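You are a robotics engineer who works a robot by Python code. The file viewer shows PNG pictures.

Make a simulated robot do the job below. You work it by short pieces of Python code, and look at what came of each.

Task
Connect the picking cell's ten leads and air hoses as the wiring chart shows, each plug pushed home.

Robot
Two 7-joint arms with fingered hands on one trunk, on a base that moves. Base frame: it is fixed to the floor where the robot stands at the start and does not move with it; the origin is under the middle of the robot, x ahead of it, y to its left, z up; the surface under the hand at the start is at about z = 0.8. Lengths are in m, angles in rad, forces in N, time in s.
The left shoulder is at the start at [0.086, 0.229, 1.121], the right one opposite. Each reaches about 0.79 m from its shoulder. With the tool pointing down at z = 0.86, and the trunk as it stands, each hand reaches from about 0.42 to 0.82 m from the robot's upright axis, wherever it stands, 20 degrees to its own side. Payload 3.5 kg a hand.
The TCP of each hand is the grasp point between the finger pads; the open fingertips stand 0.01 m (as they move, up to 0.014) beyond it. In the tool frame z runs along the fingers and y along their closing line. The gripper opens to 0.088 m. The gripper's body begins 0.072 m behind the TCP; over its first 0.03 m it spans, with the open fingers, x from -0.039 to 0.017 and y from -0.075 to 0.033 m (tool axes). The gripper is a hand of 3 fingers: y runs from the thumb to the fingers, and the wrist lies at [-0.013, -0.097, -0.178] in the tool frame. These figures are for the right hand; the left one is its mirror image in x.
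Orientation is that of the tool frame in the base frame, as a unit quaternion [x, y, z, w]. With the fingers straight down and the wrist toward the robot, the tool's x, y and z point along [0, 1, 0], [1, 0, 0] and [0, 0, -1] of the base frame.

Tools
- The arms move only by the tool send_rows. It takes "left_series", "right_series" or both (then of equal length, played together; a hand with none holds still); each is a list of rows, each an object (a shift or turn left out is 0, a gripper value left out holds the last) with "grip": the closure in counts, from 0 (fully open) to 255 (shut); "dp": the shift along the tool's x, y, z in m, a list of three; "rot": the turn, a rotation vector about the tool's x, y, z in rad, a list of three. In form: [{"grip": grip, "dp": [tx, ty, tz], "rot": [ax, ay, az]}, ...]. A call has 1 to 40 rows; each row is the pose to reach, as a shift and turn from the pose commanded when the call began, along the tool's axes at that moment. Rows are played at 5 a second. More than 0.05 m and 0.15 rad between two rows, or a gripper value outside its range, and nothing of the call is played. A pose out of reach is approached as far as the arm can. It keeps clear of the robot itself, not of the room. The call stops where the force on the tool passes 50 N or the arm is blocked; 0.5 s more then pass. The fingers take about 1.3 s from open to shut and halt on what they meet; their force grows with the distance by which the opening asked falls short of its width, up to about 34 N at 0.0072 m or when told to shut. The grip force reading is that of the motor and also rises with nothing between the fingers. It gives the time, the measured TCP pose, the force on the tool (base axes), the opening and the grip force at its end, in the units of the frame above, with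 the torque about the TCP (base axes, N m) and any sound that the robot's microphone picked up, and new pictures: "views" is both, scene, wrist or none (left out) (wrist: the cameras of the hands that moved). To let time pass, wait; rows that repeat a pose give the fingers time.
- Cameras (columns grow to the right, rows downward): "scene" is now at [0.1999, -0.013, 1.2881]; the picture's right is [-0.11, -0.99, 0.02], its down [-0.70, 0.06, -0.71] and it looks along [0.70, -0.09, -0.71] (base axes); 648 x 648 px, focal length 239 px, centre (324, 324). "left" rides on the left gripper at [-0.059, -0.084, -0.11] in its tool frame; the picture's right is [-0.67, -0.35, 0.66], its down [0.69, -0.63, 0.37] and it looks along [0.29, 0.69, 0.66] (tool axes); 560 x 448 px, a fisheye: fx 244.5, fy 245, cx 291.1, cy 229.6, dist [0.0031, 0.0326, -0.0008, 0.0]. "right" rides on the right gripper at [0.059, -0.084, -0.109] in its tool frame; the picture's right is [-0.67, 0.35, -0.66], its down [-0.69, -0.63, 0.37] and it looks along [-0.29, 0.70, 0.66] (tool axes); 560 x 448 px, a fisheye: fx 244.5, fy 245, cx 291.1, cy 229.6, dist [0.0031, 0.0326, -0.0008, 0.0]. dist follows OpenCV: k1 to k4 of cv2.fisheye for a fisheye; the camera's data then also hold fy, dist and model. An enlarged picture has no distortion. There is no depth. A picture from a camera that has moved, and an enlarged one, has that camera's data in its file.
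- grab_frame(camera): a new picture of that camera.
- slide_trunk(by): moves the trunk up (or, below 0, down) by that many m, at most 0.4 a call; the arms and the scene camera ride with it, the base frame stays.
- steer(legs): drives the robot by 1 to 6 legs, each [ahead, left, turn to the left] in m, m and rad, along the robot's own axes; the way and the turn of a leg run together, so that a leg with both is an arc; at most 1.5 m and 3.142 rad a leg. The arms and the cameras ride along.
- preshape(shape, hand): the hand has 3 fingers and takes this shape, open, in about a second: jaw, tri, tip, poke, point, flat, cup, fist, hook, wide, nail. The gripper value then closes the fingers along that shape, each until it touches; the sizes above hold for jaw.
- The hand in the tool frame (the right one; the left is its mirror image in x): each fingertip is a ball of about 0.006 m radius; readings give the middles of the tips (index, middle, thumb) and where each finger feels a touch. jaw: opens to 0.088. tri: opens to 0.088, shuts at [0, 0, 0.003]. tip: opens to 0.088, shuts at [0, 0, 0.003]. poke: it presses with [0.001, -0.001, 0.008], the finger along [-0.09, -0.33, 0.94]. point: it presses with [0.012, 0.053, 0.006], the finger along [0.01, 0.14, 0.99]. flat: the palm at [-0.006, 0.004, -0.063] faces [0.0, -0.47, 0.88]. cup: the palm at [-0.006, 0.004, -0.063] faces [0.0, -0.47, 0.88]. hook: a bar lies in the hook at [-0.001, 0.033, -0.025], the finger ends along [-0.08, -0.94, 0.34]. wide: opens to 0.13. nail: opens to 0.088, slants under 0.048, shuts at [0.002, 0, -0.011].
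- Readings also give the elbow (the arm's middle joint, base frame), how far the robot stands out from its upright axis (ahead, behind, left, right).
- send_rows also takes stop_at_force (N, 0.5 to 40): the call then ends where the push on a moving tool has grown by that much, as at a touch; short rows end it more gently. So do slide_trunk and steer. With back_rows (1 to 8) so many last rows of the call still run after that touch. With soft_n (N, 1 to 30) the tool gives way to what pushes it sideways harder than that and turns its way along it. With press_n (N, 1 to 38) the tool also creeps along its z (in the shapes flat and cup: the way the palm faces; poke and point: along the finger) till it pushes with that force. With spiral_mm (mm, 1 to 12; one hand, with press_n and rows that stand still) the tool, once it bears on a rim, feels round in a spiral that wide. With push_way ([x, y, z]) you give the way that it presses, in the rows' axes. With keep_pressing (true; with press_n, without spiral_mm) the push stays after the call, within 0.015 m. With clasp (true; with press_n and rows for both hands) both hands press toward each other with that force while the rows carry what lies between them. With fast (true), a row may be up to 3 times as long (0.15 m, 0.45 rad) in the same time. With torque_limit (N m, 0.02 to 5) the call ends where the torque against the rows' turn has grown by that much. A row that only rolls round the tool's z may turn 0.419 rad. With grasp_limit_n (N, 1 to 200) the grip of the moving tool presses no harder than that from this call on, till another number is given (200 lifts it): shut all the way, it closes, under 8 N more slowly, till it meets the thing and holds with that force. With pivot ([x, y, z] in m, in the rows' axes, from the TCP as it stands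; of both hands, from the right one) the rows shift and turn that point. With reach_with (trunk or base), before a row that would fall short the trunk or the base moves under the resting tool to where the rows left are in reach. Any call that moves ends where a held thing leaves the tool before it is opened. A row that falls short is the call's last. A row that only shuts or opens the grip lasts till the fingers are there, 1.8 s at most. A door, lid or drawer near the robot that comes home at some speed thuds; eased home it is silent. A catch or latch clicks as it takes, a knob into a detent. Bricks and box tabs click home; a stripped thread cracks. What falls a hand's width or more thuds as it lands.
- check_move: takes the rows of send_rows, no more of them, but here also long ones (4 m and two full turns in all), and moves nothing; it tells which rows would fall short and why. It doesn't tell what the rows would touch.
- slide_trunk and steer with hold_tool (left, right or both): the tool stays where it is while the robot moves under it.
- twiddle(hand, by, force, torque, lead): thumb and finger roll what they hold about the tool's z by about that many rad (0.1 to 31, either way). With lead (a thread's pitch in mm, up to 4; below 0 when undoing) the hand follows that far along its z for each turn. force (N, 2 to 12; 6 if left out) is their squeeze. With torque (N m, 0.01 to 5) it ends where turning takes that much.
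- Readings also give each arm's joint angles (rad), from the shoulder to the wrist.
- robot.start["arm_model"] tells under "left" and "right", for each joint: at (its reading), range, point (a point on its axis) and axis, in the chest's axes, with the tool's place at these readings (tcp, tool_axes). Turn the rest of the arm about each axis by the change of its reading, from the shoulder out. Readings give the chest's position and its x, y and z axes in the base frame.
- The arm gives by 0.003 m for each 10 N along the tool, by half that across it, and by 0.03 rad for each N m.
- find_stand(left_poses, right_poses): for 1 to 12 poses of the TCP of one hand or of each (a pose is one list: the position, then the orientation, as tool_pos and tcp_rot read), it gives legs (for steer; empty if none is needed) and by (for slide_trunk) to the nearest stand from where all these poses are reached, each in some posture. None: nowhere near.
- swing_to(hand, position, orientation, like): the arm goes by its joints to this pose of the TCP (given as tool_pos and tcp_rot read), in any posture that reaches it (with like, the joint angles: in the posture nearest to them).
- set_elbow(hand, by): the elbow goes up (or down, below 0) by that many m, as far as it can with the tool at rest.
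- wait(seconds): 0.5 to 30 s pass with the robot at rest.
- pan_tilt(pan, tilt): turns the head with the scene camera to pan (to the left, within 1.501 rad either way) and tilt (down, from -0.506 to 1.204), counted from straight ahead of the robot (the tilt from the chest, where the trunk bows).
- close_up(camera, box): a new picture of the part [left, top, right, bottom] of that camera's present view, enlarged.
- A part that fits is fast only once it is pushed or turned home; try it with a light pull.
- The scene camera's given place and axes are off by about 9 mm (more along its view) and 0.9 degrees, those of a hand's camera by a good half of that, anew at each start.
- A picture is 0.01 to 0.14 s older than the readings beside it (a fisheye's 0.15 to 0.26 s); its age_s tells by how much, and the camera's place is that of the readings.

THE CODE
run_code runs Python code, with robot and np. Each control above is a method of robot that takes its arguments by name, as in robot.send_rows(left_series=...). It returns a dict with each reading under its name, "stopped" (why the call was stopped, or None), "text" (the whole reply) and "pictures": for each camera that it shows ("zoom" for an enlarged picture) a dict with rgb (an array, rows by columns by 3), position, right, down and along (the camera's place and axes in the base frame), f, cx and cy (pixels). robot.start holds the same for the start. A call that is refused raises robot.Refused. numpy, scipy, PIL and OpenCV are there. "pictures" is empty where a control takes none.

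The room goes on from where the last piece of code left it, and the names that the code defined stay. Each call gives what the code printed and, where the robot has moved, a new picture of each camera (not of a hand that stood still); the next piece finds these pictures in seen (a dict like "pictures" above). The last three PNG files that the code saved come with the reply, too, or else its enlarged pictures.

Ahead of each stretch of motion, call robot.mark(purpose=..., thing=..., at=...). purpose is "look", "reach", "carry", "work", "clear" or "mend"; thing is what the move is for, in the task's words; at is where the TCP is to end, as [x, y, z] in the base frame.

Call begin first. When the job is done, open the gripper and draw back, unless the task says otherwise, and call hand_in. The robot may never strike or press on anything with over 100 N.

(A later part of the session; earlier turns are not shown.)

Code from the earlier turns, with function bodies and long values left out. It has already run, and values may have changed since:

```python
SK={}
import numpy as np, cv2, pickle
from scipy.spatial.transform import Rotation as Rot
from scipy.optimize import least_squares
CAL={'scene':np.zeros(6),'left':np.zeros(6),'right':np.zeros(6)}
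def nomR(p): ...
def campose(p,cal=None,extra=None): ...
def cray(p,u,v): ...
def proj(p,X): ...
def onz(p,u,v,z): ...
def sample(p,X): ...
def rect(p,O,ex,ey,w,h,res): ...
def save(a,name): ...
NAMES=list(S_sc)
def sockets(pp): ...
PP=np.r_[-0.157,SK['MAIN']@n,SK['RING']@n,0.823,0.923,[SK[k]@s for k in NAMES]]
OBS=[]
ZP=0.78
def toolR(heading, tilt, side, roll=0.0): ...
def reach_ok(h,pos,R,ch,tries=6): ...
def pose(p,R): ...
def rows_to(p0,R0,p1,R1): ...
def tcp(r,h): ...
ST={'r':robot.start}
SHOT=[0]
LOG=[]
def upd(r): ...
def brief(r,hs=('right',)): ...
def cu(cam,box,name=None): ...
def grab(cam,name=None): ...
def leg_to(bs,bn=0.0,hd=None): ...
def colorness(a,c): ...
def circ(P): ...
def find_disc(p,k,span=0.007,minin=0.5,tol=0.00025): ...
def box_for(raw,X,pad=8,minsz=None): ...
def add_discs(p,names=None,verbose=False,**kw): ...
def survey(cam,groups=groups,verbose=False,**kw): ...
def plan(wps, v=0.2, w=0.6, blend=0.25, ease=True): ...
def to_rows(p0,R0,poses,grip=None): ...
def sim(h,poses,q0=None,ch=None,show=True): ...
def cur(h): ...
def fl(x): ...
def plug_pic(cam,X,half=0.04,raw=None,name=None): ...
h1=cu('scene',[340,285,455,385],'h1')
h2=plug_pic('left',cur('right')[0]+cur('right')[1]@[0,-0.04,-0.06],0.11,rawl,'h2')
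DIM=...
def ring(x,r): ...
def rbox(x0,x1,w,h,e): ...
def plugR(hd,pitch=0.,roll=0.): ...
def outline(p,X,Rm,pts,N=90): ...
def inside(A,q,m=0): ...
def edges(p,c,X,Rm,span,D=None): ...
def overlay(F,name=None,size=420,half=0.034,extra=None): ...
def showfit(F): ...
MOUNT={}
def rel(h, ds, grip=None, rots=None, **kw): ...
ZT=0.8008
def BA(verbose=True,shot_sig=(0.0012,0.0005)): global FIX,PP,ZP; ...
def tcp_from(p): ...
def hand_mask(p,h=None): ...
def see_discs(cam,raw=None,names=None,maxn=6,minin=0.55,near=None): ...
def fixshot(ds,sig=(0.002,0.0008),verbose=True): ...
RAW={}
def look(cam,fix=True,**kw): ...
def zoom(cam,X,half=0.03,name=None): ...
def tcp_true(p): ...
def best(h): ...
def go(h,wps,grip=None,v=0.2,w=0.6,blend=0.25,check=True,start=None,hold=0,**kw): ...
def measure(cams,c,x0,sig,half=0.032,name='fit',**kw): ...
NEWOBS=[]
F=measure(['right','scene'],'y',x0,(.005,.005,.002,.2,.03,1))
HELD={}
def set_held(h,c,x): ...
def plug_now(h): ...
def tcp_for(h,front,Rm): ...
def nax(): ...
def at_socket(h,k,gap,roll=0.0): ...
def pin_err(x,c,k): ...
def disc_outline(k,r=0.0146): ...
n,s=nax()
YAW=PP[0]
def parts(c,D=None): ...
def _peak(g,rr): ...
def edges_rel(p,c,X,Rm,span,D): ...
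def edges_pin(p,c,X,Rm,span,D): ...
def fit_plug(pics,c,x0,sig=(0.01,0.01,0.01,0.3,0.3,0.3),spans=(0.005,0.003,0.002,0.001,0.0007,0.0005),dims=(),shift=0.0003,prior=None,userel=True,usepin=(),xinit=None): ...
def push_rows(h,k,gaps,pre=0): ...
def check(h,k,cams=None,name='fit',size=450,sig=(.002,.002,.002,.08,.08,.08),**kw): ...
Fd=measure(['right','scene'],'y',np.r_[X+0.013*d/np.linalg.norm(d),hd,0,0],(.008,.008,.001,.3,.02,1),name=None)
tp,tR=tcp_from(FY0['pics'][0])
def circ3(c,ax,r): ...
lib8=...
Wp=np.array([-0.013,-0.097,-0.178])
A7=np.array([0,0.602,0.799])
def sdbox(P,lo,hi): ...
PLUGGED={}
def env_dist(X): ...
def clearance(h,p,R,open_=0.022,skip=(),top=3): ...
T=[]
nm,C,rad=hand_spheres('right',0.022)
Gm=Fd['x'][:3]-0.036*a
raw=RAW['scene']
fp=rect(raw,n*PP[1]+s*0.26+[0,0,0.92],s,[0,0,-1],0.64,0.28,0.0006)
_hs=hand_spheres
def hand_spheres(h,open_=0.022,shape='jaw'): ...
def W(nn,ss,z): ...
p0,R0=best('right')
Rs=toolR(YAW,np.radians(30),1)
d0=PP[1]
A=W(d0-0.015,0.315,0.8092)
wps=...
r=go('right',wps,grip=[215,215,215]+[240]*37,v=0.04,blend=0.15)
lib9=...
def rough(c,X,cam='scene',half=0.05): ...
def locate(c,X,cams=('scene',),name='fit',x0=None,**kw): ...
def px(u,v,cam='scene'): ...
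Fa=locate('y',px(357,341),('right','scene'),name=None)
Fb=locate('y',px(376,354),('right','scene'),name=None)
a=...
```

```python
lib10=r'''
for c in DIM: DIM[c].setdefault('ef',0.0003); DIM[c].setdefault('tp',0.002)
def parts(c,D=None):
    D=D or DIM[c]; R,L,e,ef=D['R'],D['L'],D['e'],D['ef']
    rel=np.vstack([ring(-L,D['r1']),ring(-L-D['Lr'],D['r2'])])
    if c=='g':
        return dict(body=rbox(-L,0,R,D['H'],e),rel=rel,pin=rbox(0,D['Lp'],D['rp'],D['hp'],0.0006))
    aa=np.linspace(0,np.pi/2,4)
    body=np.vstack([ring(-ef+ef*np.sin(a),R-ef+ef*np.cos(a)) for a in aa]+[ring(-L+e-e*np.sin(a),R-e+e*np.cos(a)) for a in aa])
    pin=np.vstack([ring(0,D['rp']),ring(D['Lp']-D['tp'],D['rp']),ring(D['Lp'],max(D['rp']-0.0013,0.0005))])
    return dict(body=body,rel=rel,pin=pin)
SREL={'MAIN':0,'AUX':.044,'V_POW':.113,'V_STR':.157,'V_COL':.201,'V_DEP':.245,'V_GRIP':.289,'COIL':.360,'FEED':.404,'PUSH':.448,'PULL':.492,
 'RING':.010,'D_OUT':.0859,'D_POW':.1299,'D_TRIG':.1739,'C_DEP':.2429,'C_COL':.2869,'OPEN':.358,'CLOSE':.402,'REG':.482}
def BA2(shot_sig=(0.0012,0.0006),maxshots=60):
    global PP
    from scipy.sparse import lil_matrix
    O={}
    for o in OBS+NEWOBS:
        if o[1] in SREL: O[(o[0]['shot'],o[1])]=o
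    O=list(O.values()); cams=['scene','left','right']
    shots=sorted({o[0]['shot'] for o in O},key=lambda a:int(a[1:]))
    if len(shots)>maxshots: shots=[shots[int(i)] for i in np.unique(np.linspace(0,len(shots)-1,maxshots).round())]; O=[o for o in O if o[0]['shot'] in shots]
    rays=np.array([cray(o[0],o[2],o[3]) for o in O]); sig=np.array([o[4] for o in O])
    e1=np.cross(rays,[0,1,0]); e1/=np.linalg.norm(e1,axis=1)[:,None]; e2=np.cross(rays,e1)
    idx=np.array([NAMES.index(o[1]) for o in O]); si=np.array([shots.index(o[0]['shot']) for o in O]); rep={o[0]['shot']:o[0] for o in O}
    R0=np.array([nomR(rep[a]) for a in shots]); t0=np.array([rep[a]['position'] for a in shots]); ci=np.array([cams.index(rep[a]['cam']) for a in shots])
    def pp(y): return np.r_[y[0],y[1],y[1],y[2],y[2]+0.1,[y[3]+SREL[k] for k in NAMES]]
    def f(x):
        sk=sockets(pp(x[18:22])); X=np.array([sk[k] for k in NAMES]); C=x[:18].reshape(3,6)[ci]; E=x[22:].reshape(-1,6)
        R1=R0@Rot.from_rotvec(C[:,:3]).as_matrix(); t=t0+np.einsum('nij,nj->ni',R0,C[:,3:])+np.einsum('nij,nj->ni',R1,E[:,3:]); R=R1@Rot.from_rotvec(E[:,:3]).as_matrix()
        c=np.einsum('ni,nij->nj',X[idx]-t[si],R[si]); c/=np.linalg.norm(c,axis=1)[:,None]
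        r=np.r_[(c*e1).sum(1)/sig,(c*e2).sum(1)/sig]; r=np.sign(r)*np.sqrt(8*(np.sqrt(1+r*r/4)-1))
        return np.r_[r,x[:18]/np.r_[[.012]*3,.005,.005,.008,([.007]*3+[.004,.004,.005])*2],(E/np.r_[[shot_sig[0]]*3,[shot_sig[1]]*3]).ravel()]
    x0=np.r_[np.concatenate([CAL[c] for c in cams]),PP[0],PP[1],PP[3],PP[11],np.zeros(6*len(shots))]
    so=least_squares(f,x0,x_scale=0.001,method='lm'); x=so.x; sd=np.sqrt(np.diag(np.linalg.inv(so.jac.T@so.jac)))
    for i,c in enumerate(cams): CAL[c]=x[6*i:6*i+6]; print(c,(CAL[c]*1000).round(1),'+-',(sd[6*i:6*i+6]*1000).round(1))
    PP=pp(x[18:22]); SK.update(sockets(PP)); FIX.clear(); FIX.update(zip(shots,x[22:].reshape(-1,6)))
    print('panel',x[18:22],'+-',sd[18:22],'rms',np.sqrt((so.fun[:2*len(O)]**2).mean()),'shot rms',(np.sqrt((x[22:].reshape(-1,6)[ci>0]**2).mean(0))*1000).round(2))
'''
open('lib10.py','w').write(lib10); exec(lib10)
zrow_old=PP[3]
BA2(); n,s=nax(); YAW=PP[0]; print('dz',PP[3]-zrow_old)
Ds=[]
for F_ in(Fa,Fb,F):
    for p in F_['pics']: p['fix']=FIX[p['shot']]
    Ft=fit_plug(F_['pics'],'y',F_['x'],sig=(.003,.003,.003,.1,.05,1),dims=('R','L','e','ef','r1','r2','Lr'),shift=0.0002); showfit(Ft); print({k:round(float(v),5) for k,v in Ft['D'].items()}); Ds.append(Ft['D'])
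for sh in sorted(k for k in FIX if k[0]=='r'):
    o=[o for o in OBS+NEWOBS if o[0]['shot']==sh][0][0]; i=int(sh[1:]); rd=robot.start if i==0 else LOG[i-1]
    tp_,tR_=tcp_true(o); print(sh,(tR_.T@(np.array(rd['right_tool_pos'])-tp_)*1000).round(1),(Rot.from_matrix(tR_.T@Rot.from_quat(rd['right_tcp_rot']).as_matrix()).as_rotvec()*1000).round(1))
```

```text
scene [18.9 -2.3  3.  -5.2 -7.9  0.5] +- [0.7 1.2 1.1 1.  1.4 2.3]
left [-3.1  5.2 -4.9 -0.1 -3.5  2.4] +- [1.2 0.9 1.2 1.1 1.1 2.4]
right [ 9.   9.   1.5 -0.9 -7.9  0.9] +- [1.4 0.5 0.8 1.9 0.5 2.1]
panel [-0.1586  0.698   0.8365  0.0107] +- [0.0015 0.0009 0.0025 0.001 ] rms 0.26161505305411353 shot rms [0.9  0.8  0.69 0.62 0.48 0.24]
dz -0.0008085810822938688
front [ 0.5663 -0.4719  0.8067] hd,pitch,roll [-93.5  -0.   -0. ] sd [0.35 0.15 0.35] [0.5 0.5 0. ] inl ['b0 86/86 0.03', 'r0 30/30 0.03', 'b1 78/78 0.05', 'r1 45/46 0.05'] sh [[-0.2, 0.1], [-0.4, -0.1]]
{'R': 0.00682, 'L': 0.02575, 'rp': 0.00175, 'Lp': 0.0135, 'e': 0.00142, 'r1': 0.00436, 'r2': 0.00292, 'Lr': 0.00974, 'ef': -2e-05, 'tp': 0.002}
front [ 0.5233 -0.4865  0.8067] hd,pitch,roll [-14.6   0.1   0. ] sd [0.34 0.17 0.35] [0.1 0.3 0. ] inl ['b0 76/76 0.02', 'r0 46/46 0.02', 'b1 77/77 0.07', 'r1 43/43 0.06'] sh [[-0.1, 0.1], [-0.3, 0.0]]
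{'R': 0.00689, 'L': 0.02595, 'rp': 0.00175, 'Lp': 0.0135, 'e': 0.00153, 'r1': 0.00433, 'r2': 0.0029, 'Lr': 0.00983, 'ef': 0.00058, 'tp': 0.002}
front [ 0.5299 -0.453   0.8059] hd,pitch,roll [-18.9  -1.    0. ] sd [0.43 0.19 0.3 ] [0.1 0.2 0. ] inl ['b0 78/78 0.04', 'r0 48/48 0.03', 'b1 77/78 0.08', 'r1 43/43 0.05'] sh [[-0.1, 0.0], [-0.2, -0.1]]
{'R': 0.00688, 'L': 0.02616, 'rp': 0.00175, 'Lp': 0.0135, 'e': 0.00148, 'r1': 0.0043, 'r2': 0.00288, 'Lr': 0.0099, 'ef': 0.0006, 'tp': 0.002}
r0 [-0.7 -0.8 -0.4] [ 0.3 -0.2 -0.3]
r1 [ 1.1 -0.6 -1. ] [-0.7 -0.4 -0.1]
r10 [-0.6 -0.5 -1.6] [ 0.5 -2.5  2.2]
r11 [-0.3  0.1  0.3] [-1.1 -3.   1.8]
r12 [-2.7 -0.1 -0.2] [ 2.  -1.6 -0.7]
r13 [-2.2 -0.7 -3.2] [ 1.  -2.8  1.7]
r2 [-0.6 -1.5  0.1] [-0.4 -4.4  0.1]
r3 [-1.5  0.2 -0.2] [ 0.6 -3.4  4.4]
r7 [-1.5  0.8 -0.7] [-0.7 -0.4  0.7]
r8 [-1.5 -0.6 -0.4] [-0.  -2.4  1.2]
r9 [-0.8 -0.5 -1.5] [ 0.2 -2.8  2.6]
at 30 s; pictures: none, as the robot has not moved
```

```python
for c in 'yrb': DIM[c].update(R=0.00689,L=0.026,e=0.0015,ef=0.0005,r1=0.00433,r2=0.0029,Lr=0.00985)
DIM['g'].update(L=0.026,r1=0.00433,r2=0.0029,Lr=0.00985)
dR=Rot.from_rotvec([0.0003,-0.0022,0.0013]).as_matrix()
MOUNT['right']=(dR.T@MOUNT['right'][0],dR.T@(MOUNT['right'][1]+[0.0013,0.00035,0.0006]))
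ZT=0.7998; ZP=0.8066
Fa=fit_plug(Fa['pics'],'y',Fa['x'],sig=(.003,.003,.003,.1,.05,1)); showfit(Fa)
def grasp_pose(h,x,side,tilt=18,back=0.018,roll=4):
    a=plugR(x[3])[:,0]; Rg=toolR(x[3],np.radians(tilt),side,np.radians(roll)*side)
    m=1 if h=='right' else -1
    tips=np.array([[0.0046*m,0.012,0.0035],[-0.009*m,0.012,0.0035],[0,-0.013,0.0025]])@Rg.T
    G=x[:3]-back*a; G[2]=ZT+0.0065-tips[:,2].min()
    l=np.array([-a[1],a[0],0]); G-=l*(((tips[0]+tips[1])/2+tips[2])/2@l)
    return G,Rg
G,Rg=grasp_pose('right',Fa['x'],1); print(G,clearance('right',G,Rg))
robot.mark(purpose='reach',thing='first plug of the yellow lead (VISION UNIT: GRIP)',at=fl(G))
st=best('right')
r=upd(robot.preshape(shape='jaw',hand='right'))
r=go('right',[(G+[0,0,0.04],Rg),(G+[0,0,0.018],Rg)],grip=(60,188,0.0,0.35),v=0.1,start=st); brief(r); print(r['right_fingertips'])
Fa=locate('y',None,('right','scene'),x0=Fa['x'])
```

```text
front [ 0.567  -0.4721  0.8059] hd,pitch,roll [-93.   -0.5  -0. ] sd [0.24 0.21 0.27] [0.3 0.3 0. ] inl ['b0 86/86 0.01', 'r0 31/31 0.03', 'b1 78/78 0.09', 'r1 45/46 0.04'] sh [[0.0, -0.1], [-0.2, -0.1]]
[ 0.5683 -0.4542  0.8102] [('pip', 'units', 22), ('pip', 'table', 28), ('th3', 'table', 30)]
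t 34.5 stopped: None 
right [0.5677, -0.4533, 0.8291] F [-0.1, 0.0, 1.0] T [-0.02, 0.02, -0.01] w 0.0225 gf 0.0 q [1.443, 0.81, -1.304, 1.604, 1.094, -1.552, 1.517] elb [0.2701, -0.6149, 1.0464]
[[0.005, 0.0168, 0.003], [-0.0091, 0.017, 0.0034], [0.0, -0.0197, 0.0028]]
fix r15 [ 0.6  4.6 -0.5  3.1 -0.4 -2. ] ['C_DEP', 'C_COL', 'V_DEP', 'V_GRIP', 'V_COL', 'OPEN'] rms 0.35
fix s15 [ 0.   0.3 -0.  -0.1 -0.   0. ] ['D_TRIG', 'C_DEP', 'D_POW', 'D_OUT', 'V_COL', 'V_STR', 'V_DEP', 'V_POW', 'V_GRIP'] rms 0.15
front [ 0.5667 -0.4717  0.8064] hd,pitch,roll [-93.7   0.2  -0. ] sd [0.22 0.24 0.27] [0.2 0.3 0. ] inl ['b0 63/64 0.02', 'r0 46/46 0.04', 'b1 22/25 0.08', 'r1 44/47 0.06'] sh [[-0.1, -0.2], [0.2, -0.1]]
  n 0.634 s 0.376 hd rel -84.7
at 35 s; pictures: scene, right, fit.png
```

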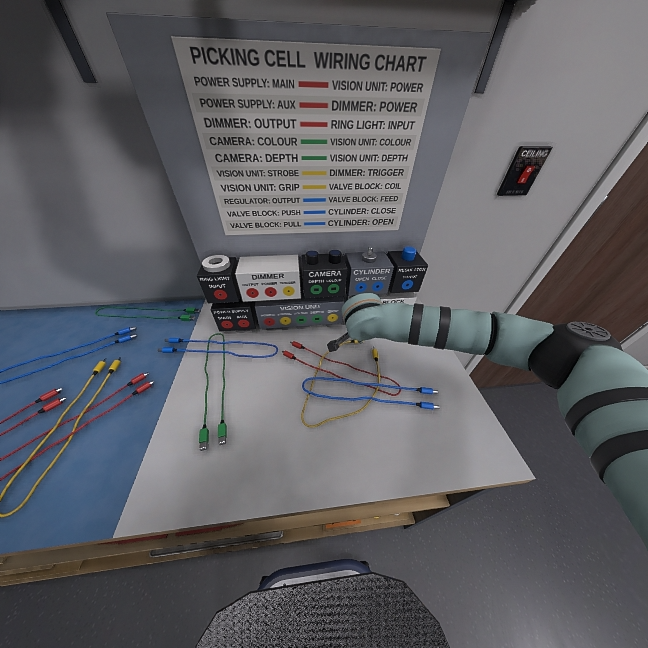

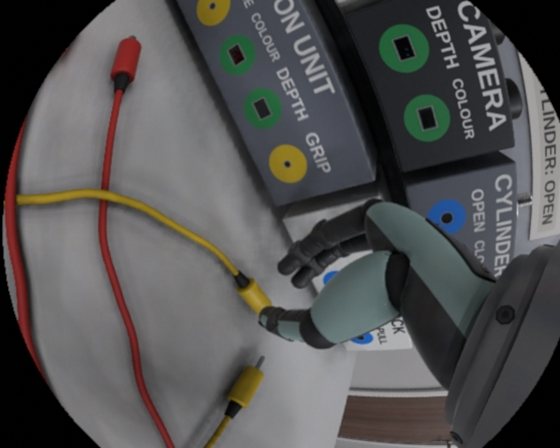

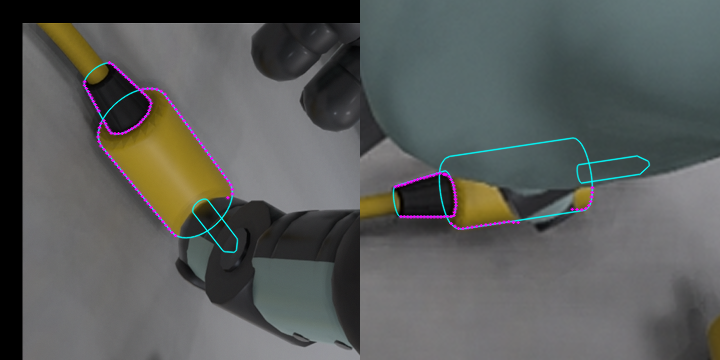

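```python
def recal():
    global n,s,YAW,ZT,ZP
    BA2(); n,s=nax(); YAW=PP[0]; ZP=PP[3]-0.0300; ZT=ZP-0.0068
    for h in('right','left'):
        E=[]
        for sh in [k for k in FIX if k[0]==h[0]]:
            o=[o for o in OBS+NEWOBS if o[0]['shot']==sh][0][0]; i=int(sh[1:]); rd=robot.start if i==0 else LOG[i-1]
            tp_,tR_=tcp_true(o); E.append(np.r_[tR_.T@(np.array(rd[h+'_tool_pos'])-tp_),Rot.from_matrix(tR_.T@Rot.from_quat(rd[h+'_tcp_rot']).as_matrix()).as_rotvec()])
        E=np.array(E); m=E.mean(0); dR=Rot.from_rotvec(m[3:]).as_matrix()
        MOUNT[h]=(dR.T@MOUNT[h][0],dR.T@(MOUNT[h][1]-m[:3])); print(h,'mount',MOUNT[h][1],'sd',(E.std(0)*1000).round(1),len(E))
    RAW.clear()
recal()
x0=Fa['x'].copy(); x0[2]=ZP
Fa=locate('y',None,('right','scene'),x0=x0,name=None)
G,Rg=grasp_pose('right',Fa['x'],1); print(G,best('right')[0],cur('right')[0])
def descend_close(h,G,Rg,grip=255,force=2.0,**kw):
    p0,R0=best(h); dz=p0[2]-G[2]; zs=[]
    z=dz
    while z>0.0045: z-=min(0.005,max(z-0.003,0.0015)); zs.append(z)
    zs+=list(np.arange(zs[-1] if zs else dz,-0.0046,-0.0012)[1:])
    poses=[]
    for i,z in enumerate(zs):
        u=min(1,(i+1)/2); Rk=R0@Rot.from_rotvec(u*Rot.from_matrix(R0.T@Rg).as_rotvec()).as_matrix()
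        poses.append((np.r_[p0[:2]+u*(G[:2]-p0[:2]),G[2]+z],Rk))
    r=upd(robot.send_rows(**{h+'_series':to_rows(p0,R0,poses)},stop_at_force=force))
    print('down:',(r['stopped'] or 'no touch')[:22],'F',r[h+'_ft_force'],'dz %.1f'%((r[h+'_tool_pos'][2]-G[2])*1000),r.get(h+'_touch'))
    return r
r=descend_close('right',G,Rg); print(best('right')[0]-G)
```

```text
scene [18.9 -2.4  2.8 -5.1 -7.7  0.4] +- [0.6 1.1 1.  0.8 1.1 1.7]
left [-3.3  5.1 -5.1  0.  -3.4  2.3] +- [1.2 0.9 1.1 1.  0.9 1.7]
right [ 9.2  9.2  1.4 -0.6 -8.   0.6] +- [1.3 0.5 0.8 1.5 0.4 1.4]
panel [-0.1583  0.6978  0.8365  0.0109] +- [0.0014 0.0007 0.0019 0.0009] rms 0.26849232864772005 shot rms [0.87 1.09 0.67 0.98 0.48 0.54]
right mount [ 0.0594 -0.0836 -0.1086] sd [1.2 0.6 1.5 0.8 1.5 1.4] 12
left mount [-0.0579 -0.0833 -0.1088] sd [0.8 0.5 0.3 1.  1.5 0.8] 4
front [ 0.5666 -0.4716  0.8064] hd,pitch,roll [-93.8   0.3  -0. ] sd [0.22 0.24 0.27] [0.2 0.3 0. ] inl ['b0 63/63 0.02', 'r0 46/47 0.04', 'b1 22/25 0.08', 'r1 44/47 0.05'] sh [[-0.1, -0.2], [0.2, -0.1]]
  n 0.634 s 0.376 hd rel -84.7
[ 0.5681 -0.4537  0.8101] [ 0.568  -0.4543  0.8337] [ 0.5677 -0.4533  0.8291]
down: stopped in row 6 (righ F [-0.6, -0.4, 0.6] dz 1.4 None
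fix r16 [ 1.6 -0.1 -0.2 -0.1 -1.9  0.4] ['C_DEP', 'C_COL', 'V_DEP', 'V_GRIP', 'V_COL', 'OPEN'] rms 0.34
[0.0002 0.     0.0014]
at 36 s; pictures: scene, right, 221_zoom.png, 222_zoom.png, 223_zoom.png
```

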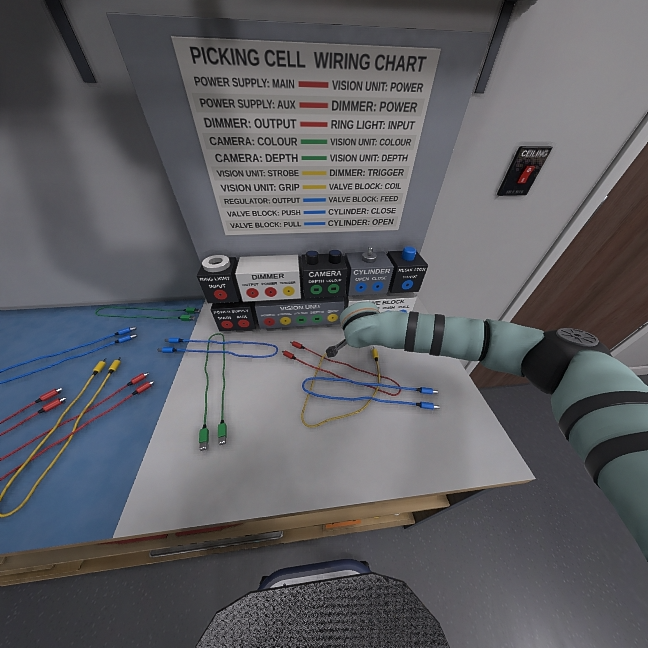

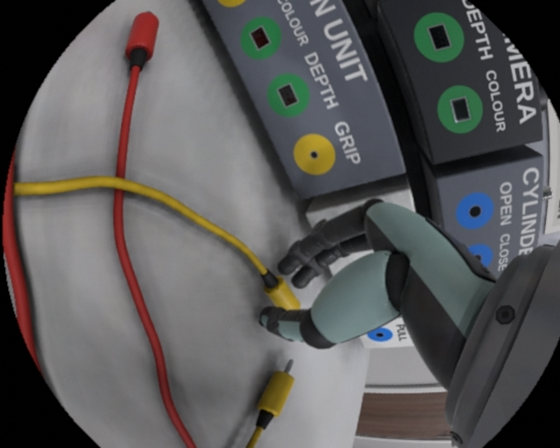

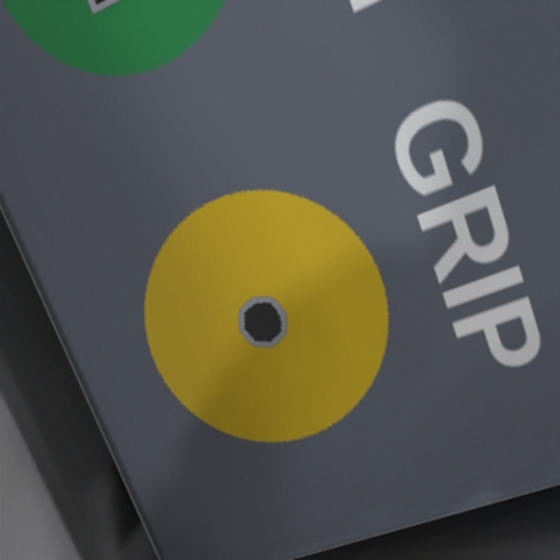

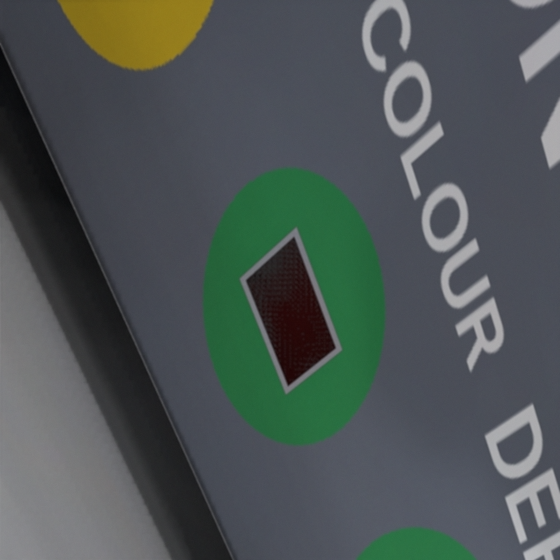

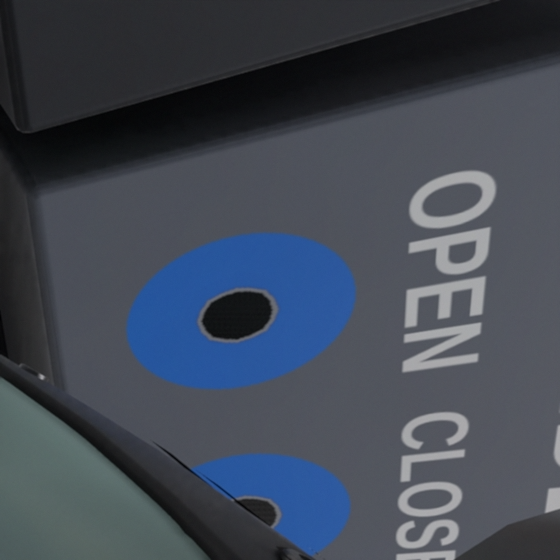

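```python
BLANK=np.full((4,4,3),128,np.uint8)
def grip_info(h):
    r=ST['r']; R=cur(h)[1]; print('gf',r[h+'_gripper_force'],'w',r[h+'_width'],'F',r[h+'_ft_force'])
    H=HELD.get(h); 
    for nm,t,c in zip(('idx','mid','th'),r[h+'_fingertips'],r.get(h+'_touch') or [None]*3):
        f=lambda v:(H['R'].T@(np.array(v)-H['t'])*1000).round(1)
        print('  ',nm,'tip',f(t),'touch',None if c is None else f(c))
d=np.array([0,0,-0.0008])
r=rel('right',[d,d,d],grip=[188,255,255])
Fh=measure(['right'],'y',Fa['x'],(.003,.003,.002,.1,.1,1),spans=(0.003,0.002,0.002,0.001,0.0007,0.0005))
set_held('right','y',Fh['x']); grip_info('right'); print(Fa['x'],Fh['x'])
```

```text
fix r17 [-1.1  0.6  0.4  0.1  0.4  0.7] ['C_DEP', 'C_COL', 'V_DEP', 'V_GRIP', 'V_COL', 'OPEN'] rms 0.31
front [ 0.5665 -0.4706  0.8061] hd,pitch,roll [-91.1   0.3  -0. ] sd [0.44 0.4  0.45] [0.5 0.5 0. ] inl ['b0 35/36 0.06', 'r0 44/44 0.04'] sh [[-0.0, -0.0]]
gf 33.6 w 0.0053 F [0.5, 1.1, 0.7]
   idx tip [-20.2   9.8   1.8] touch [-20.5   8.    1.5]
   mid tip [-8.8 10.2  5.8] touch [-8.1  6.9  5.2]
   th tip [-15.8  -8.    3.6] touch [-16.4  -5.8   2.1]
[ 0.5666 -0.4716  0.8064 -1.6371  0.0055 -0.    ] [ 0.5665 -0.4706  0.8061 -1.5905  0.0056 -0.    ]
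at 38 s; pictures: scene, right, fit.png
```

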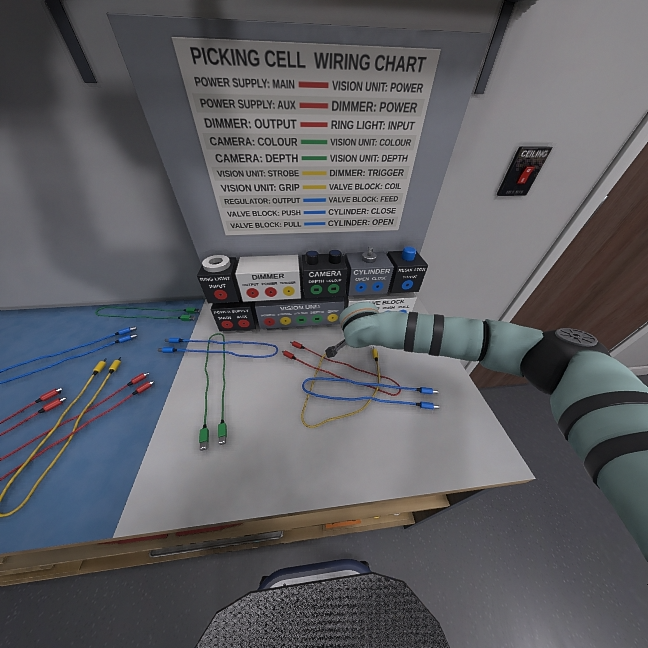

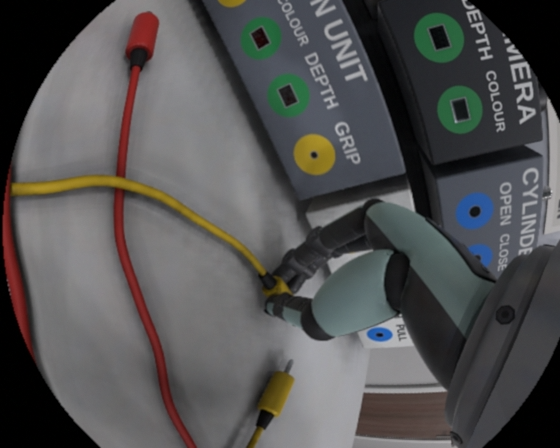

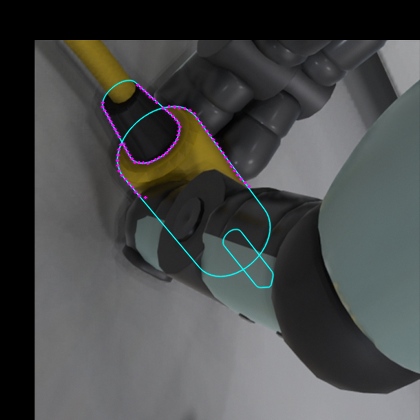

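```python
r=rel('right',[[0,0,0],[0,0,0.002],[0,0,0.006],[0,0,0.012],[0,0,0.016],[0,0,0.016]],grasp_limit_n=22)
Fh=measure(['right'],'y',plug_now('right'),(.003,.003,.003,.1,.1,1),spans=(0.003,0.002,0.002,0.001,0.0007,0.0005))
print('rigid',plug_now('right'))
set_held('right','y',Fh['x']); grip_info('right')
```

```text
fix r18 [-1.1  0.3 -1.1 -2.1 -0.6  0.8] ['C_DEP', 'C_COL', 'V_DEP', 'V_GRIP', 'V_COL', 'OPEN'] rms 0.42
front [ 0.5652 -0.47    0.8173] hd,pitch,roll [-95.2  -6.2  -0. ] sd [0.47 0.39 0.45] [0.6 0.5 0. ] inl ['b0 29/32 0.03', 'r0 40/40 0.04'] sh [[-0.0, 0.0]]
rigid [ 0.5661 -0.4703  0.8203 -1.5898  0.0036 -0.0006]
gf 21.7 w 0.0055 F [0.1, -0.5, -0.3]
   idx tip [-21.2  10.2   1.2] touch [-22.1   6.8   1.2]
   mid tip [-8.5  9.2  8.5] touch [-6.6  6.4  3.3]
   th tip [-16.3  -9.9   4.1] touch [-17.1  -7.    3. ]
at 39 s; pictures: scene, right, fit.png
```

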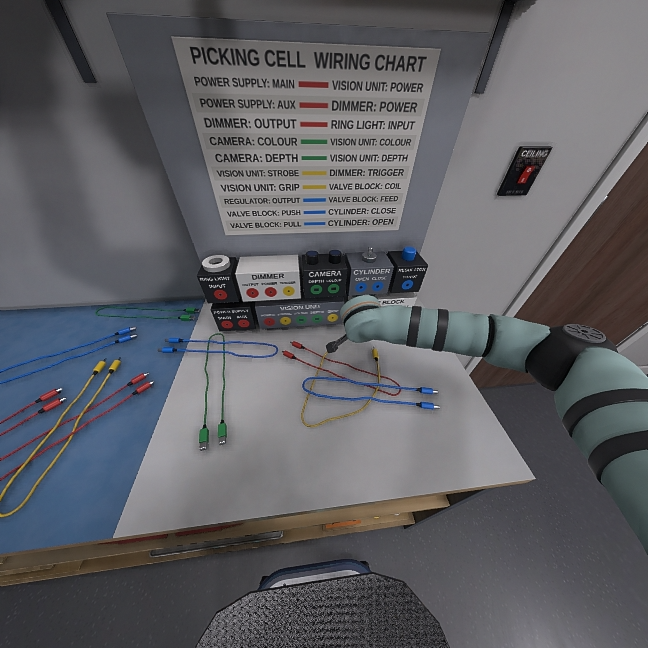

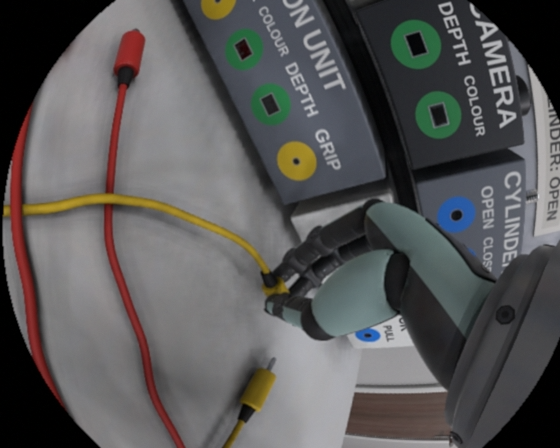

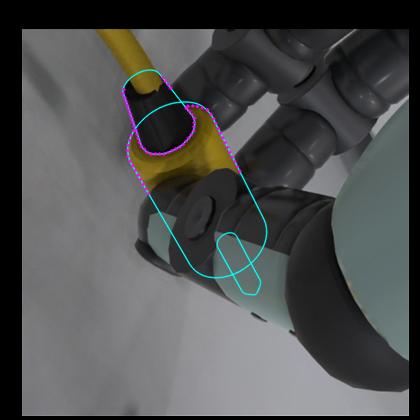

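```python
H_old=dict(HELD['right'])
r=upd(robot.wait(seconds=1.5))
Fh=measure(['right'],'y',plug_now('right'),(.003,.003,.003,.1,.1,1),spans=(0.003,0.002,0.002,0.001,0.0007,0.0005))
print('rigid',plug_now('right'),Fh['x'])
set_held('right','y',Fh['x']); grip_info('right')
```

```text
fix r19 [-1.   1.  -1.4 -1.2 -0.8  0.5] ['C_DEP', 'C_COL', 'V_DEP', 'V_GRIP', 'V_COL', 'OPEN'] rms 0.38
front [ 0.5666 -0.4699  0.8173] hd,pitch,roll [-91.   -9.6   0. ] sd [0.44 0.37 0.43] [0.6 0.5 0. ] inl ['b0 31/34 0.04', 'r0 40/40 0.05'] sh [[-0.0, -0.0]]
rigid [ 0.5655 -0.4702  0.8182 -1.6618 -0.1075  0.0002] [ 0.5666 -0.4699  0.8173 -1.5876 -0.167   0.0002]
gf 21.9 w 0.0051 F [-0.1, -0.4, -0.1]
   idx tip [-21.9  10.9   1.6] touch [-21.4   7.1   0.5]
   mid tip [-8.7  8.8  7.5] touch [-7.1  6.8  2.7]
   th tip [-16.5  -8.9   4.8] touch [-16.8  -6.1   3.4]
at 41 s; pictures: scene, fit.png
```

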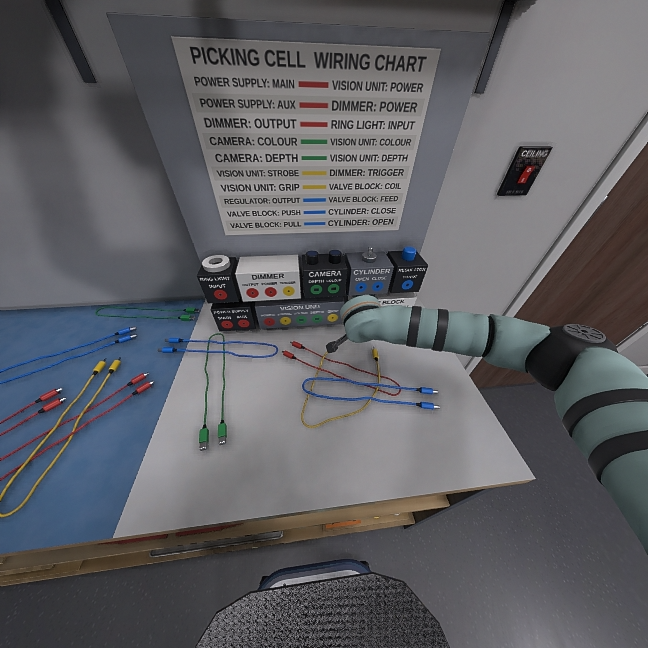

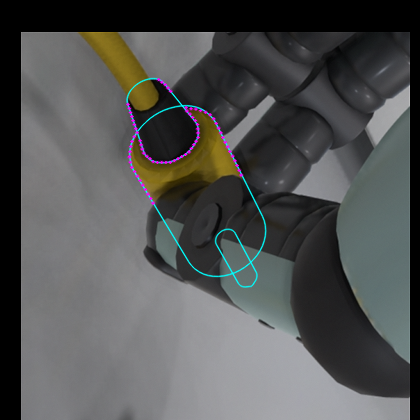

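```python
def inhand(h,name=None,quiet=True):
    import io,contextlib
    with contextlib.redirect_stdout(io.StringIO()):
        F=measure([h],HELD[h]['c'],plug_now(h),(.003,.003,.003,.12,.12,.1),spans=(0.003,0.002,0.002,0.001,0.0007,0.0005),name=name)
        set_held(h,HELD[h]['c'],F['x'])
    return F
for i in range(4):
    r=upd(robot.wait(seconds=0.7)); Fh=inhand('right')
    print(r['clock'],(HELD['right']['t']*1000).round(1),np.degrees(Fh['x'][3:5]).round(1),Fh['inl'],r['right_gripper_force'],(np.array(r['right_fingertips'])*1000).round(1).tolist())
overlay(Fh,'fit');
```

```text
41.5 [-12.4  -0.5  14.8] [-88.5 -11.6] ['b0 32/35 0.03', 'r0 43/44 0.05'] 22.8 [[6.5, 7.4, 2.5], [-8.1, 8.0, 3.8], [-1.2, -10.1, 1.7]]
42.2 [-13.4  -1.3  14.3] [-91.3  -9.3] ['b0 30/33 0.03', 'r0 40/41 0.05'] 22.1 [[5.8, 8.9, 3.0], [-10.1, 7.4, 3.1], [-1.2, -10.1, 1.7]]
42.9 [-13.4  -1.4  14.2] [-91.5  -9.1] ['b0 30/33 0.03', 'r0 40/41 0.05'] 21.7 [[5.8, 8.9, 3.0], [-9.9, 7.4, 3.5], [-0.1, -9.9, 2.9]]
43.7 [-13.   -1.6  14.3] [-93.   -8.2] ['b0 27/31 0.03', 'r0 41/42 0.04'] 22.3 [[5.8, 8.9, 3.0], [-9.9, 7.4, 3.5], [-0.1, -9.9, 2.9]]
at 44 s; pictures: scene, fit.png
```

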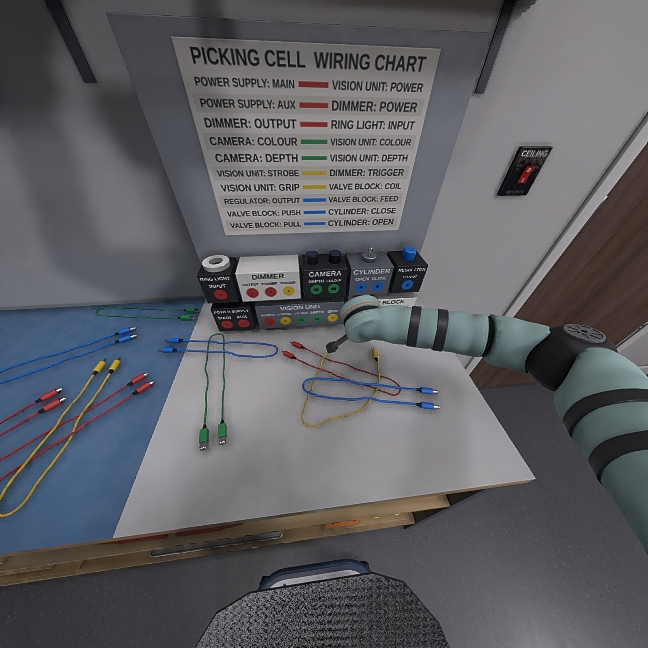

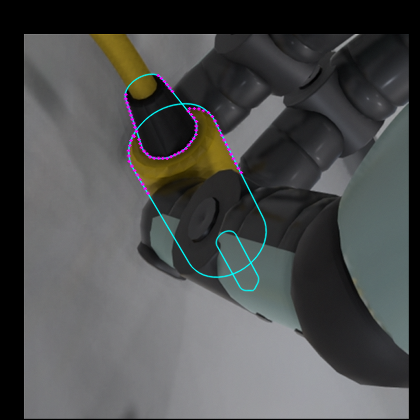

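```python
r=rel('right',[[0,0,0]]*3,grasp_limit_n=10)
for i in range(4):
    if i: r=upd(robot.wait(seconds=0.5))
    Fh=inhand('right')
    print(r['clock'],(HELD['right']['t']*1000).round(1),np.degrees(Fh['x'][3:5]).round(1),Fh['inl'],r['right_gripper_force'],(np.array(r['right_fingertips'])*1000).round(1).tolist())
overlay(Fh,'fit'); grip_info('right')
```

```text
44.6 [-12.8  -2.5  14.8] [-93.9  -8.2] ['b0 34/34 0.04', 'r0 43/43 0.05'] 10.4 [[4.9, 7.5, 3.1], [-8.1, 6.5, 3.0], [1.3, -10.8, 3.7]]
45.3 [-12.2  -1.4  15.3] [-89.2 -10.5] ['b0 36/36 0.05', 'r0 42/43 0.06'] 9.7 [[3.7, 7.9, 2.6], [-8.1, 6.5, 3.0], [-0.4, -10.6, 2.3]]
45.8 [-12.8  -1.7  15.2] [-91.5 -10.1] ['b0 36/36 0.04', 'r0 46/47 0.06'] 10.0 [[3.8, 8.8, 2.9], [-8.1, 6.5, 3.0], [0.6, -11.7, 2.3]]
46.3 [-13.   -1.6  15.2] [-91.5  -9.5] ['b0 36/36 0.04', 'r0 46/47 0.06'] 9.9 [[3.8, 8.8, 2.9], [-8.1, 6.5, 3.0], [0.6, -11.7, 2.3]]
gf 9.9 w 0.0063 F [-0.1, 0.4, 0.2]
   idx tip [-20.3  10.7   4. ] touch [-20.2   6.3   2.5]
   mid tip [-9.7  7.7  9.2] touch [-8.8  5.8  4.6]
   th tip [-18.3 -10.    4.4] touch [-17.5  -5.2   3.5]
at 46 s; pictures: scene, fit.png
```

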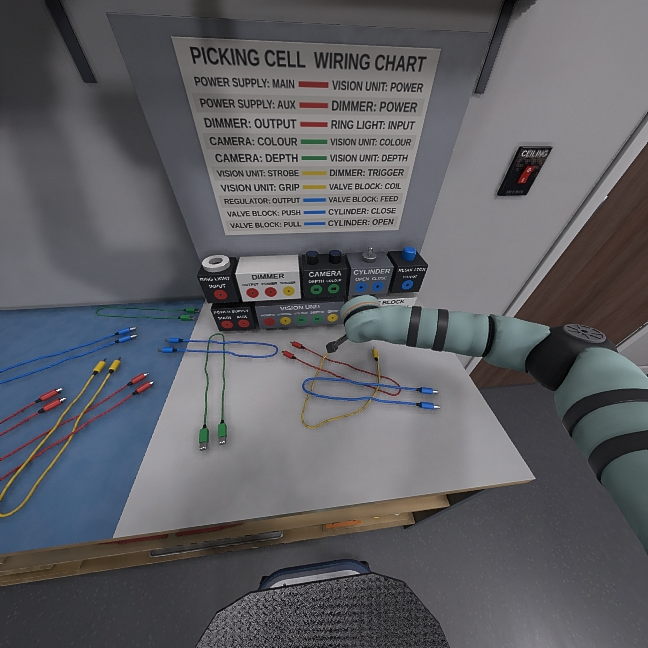

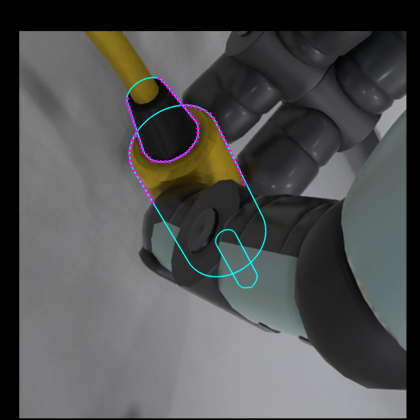

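```python
robot.mark(purpose='mend',thing='yellow plug: seat it deeper in the fingers',at=fl(G))
p0,R0=best('right'); print(p0-G)
dz=p0[2]-G[2]-0.0035
r=rel('right',[[0,0,-dz*0.5],[0,0,-dz],[0,0,-dz],[0,0,-dz],[0,0,-dz]],grip=[255,255,255,200,200])
dn=fl(cur('right')[1].T@[0,0,-1])
r=upd(robot.send_rows(right_series=[{}]*8,press_n=3,push_way=dn)); brief(r); print(r['right_fingertips'],r.get('right_touch')); print(r['text'][-300:])
print(best('right')[0]-G)
x0=Fa['x'].copy()
Fa=locate('y',None,('right',),x0=x0)
set_held('right','y',Fa['x']); grip_info('right')
```

```text
[-0.0001  0.0004  0.0165]
t 50.1 stopped: None 
right [0.5675, -0.4532, 0.8121] F [-0.9, -2.2, 2.4] T [0.0, 0.05, 0.03] w 0.0195 gf 0.1 q [1.407, 0.78, -1.306, 1.576, 1.044, -1.541, 1.538] elb [0.2701, -0.609, 1.0371]
[[0.0048, 0.0147, 0.0028], [-0.0092, 0.0142, 0.0027], [-0.0012, -0.0159, 0.0018]] [None, None, [0.002, -0.0188, 0.0095]]

trunk travel left (down, up): [-0.172, 0.282]
robot x, y, heading: [-0.0363, -0.1991, -0.167]
stands out: [0.681, 0.246, 0.286, 0.422]
chest position: [0.0023, -0.2048, 1.0911]
chest axes: [[0.964, -0.16, -0.2122], [0.1638, 0.9865, 0.0007], [0.2092, -0.0354, 0.9772]]
head pan, tilt: [-0.112, 0.572]
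fix r29 [ 0.3 -0.2 -0.3 -0.6 -0.3 -0.4] ['C_DEP', 'C_COL', 'V_DEP', 'V_GRIP', 'V_COL', 'OPEN'] rms 0.40
[-0.      0.0007  0.0008]
front [ 0.5655 -0.4702  0.8063] hd,pitch,roll [-93.9   0.3  -0. ] sd [0.32 0.35 0.31] [0.3 0.3 0. ] inl ['b0 50/50 0.02', 'r0 46/46 0.04'] sh [[-0.0, 0.0]]
  n 0.633 s 0.375 hd rel -84.8
gf 0.1 w 0.0195 F [-0.9, -2.2, 2.4]
   idx tip [-21.2  16.3   1.6] touch None
   mid tip [-7.8 15.5  5.9] touch None
   th tip [-15.7 -14.4   2.3] touch [-16.4 -16.7  -6.2]
at 50 s; pictures: scene, right, fit.png
```

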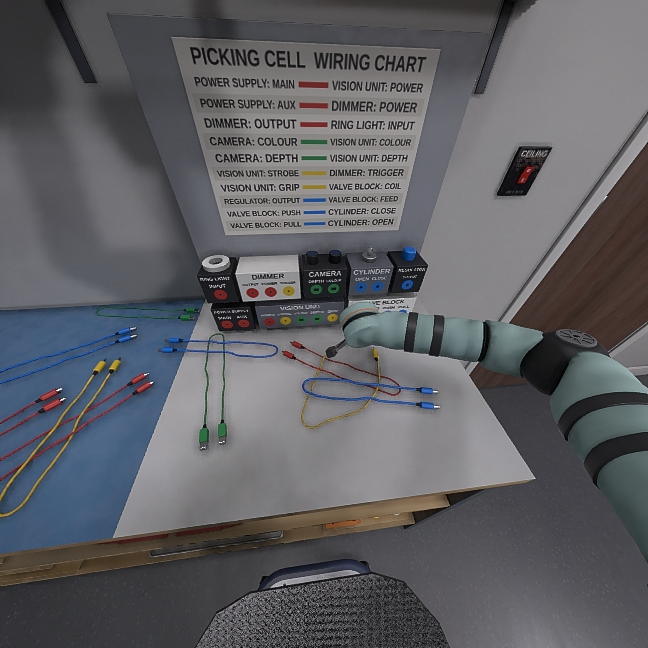

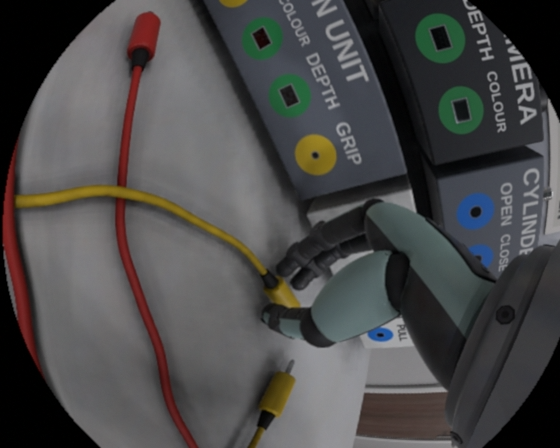

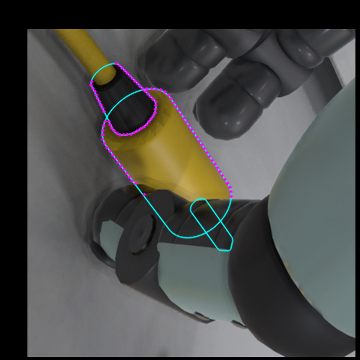

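```python
def grasp_pose(h,x,side,tilt=15,back=0.0185,roll=0.5):
    a=plugR(x[3])[:,0]; Rg=toolR(x[3],np.radians(tilt),side,np.radians(roll)*side)
    m=1 if h=='right' else -1
    tips=np.array([[0.0046*m,0.012,0.0032],[-0.009*m,0.012,0.0032],[0,-0.013,0.0025]])@Rg.T
    G=x[:3]-back*a; G[2]=ZT+max(0.0063-tips[:2,2].min(),0.0077-tips[2,2])
    l=np.array([-a[1],a[0],0]); G-=l*(((tips[0]+tips[1])/2+tips[2])/2@l)
    return G,Rg
G,Rg=grasp_pose('right',Fa['x'],1); p0,R0=best('right'); print(G,p0)
rows=to_rows(p0,R0,[(G+[0,0,0.002],Rg),(G+[0,0,0.001],Rg),(G-[0,0,0.0003],Rg),(G-[0,0,0.0008],Rg),(G-[0,0,0.0008],Rg),(G-[0,0,0.0008],Rg)])
r=upd(robot.send_rows(right_series=rows)); set_held('right','y',Fa['x']); grip_info('right'); print(best('right')[0]-G)
```

```text
[ 0.5673 -0.4518  0.8102] [ 0.568  -0.4529  0.8109]
fix r30 [ 0.4 -0.9  1.7 -0.1  0.4  0.2] ['C_DEP', 'C_COL', 'V_DEP', 'V_GRIP', 'V_COL', 'OPEN', 'CLOSE'] rms 0.29
gf 0.1 w 0.0181 F [0.8, -0.2, 5.0]
   idx tip [-22.4  15.9   1. ] touch [-23.8  16.9  -7. ]
   mid tip [-8.9 15.3  4.6] touch None
   th tip [-18.5 -14.9   2.1] touch None
[0.0006 0.     0.0007]
at 52 s; pictures: scene, right, 344_zoom.png, 345_zoom.png, 346_zoom.png
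```

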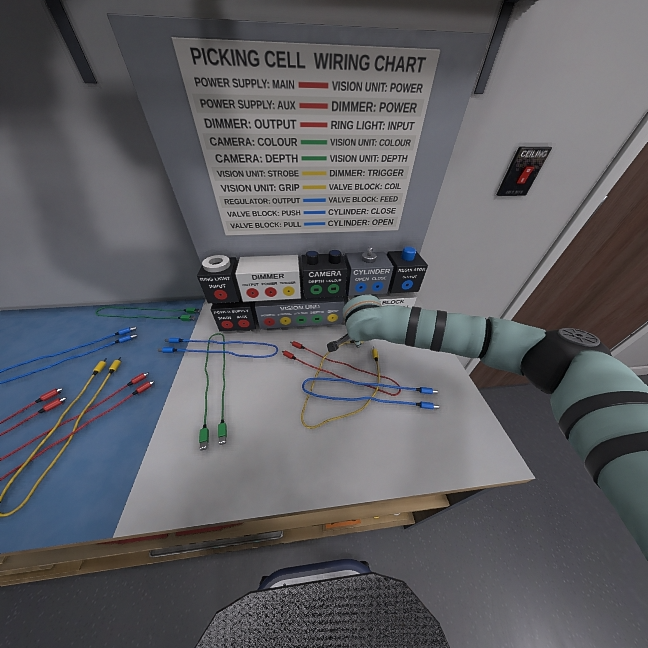

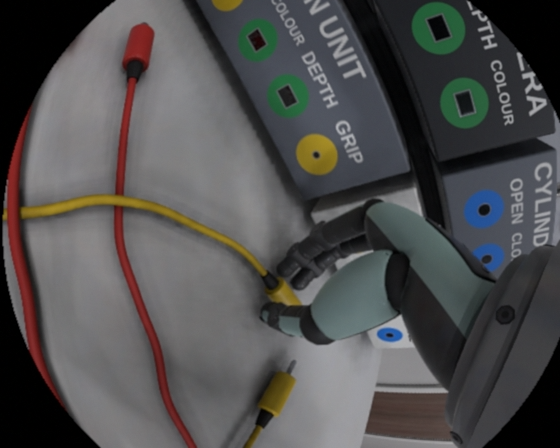

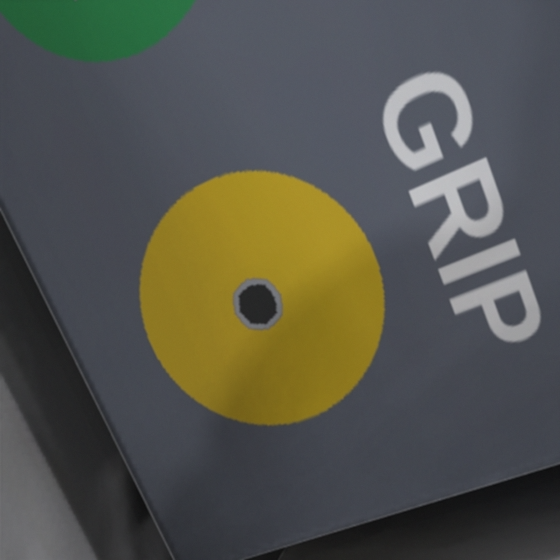

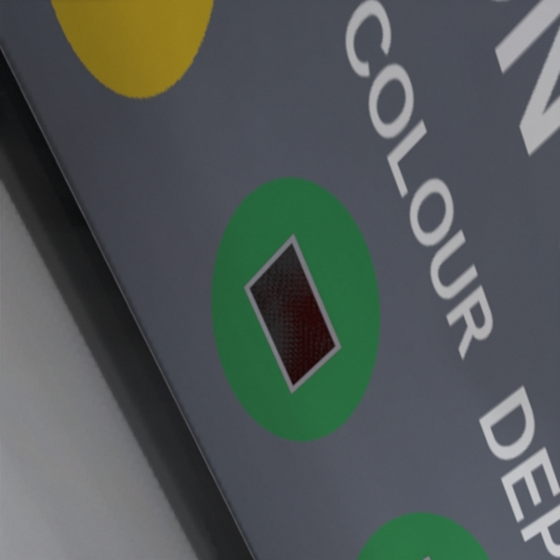

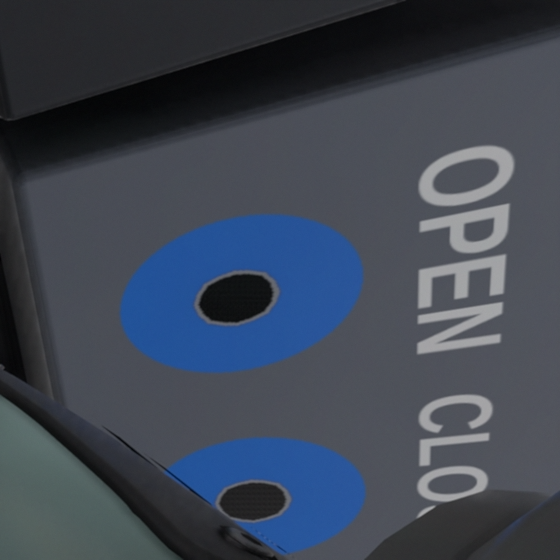

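```python
d=np.array([0,0,0.001])
r=rel('right',[d,d,d,d],grip=[200,255,255,255],grasp_limit_n=15)
Fh=inhand('right'); print(np.degrees(Fh['x'][3:5]).round(1),Fh['x'][:3]); grip_info('right')
robot.mark(purpose='carry',thing='yellow plug to VISION UNIT: GRIP',at=fl(at_socket('right','V_GRIP',0.006)[0]))
r=rel('right',[[0,0,0.002],[0,0,0.006],[0,0,0.012],[0,0,0.016],[0,0,0.016],[0,0,0.016]])
Fh=inhand('right','fit'); print(np.degrees(Fh['x'][3:5]).round(1),Fh['x'][:3],HELD['right']['t']); grip_info('right')
```

```text
[-94.5   0.4] [ 0.5658 -0.4705  0.8063]
gf 14.7 w 0.0091 F [2.5, -0.7, 4.6]
   idx tip [-23.1  12.2   1. ] touch [-24.   10.8  -4.9]
   mid tip [-9.  12.1  5.4] touch [-8.8  6.7  3.5]
   th tip [-19.1 -11.6   2.9] touch [-18.1  -5.7   1.6]
[-92.3  -3.8] [ 0.5658 -0.4702  0.8175] [-0.016  -0.0004  0.0118]
gf 10.5 w 0.009 F [0.2, -0.9, -0.3]
   idx tip [-22.3  10.4   1.9] touch [-22.4   8.4   0.8]
   mid tip [-9.3  9.2  7.4] touch [-9.9  6.3  3.8]
   th tip [-18.7  -9.4   3.7] touch [-18.1  -5.7   3.2]
at 54 s; pictures: scene, right, fit.png
```

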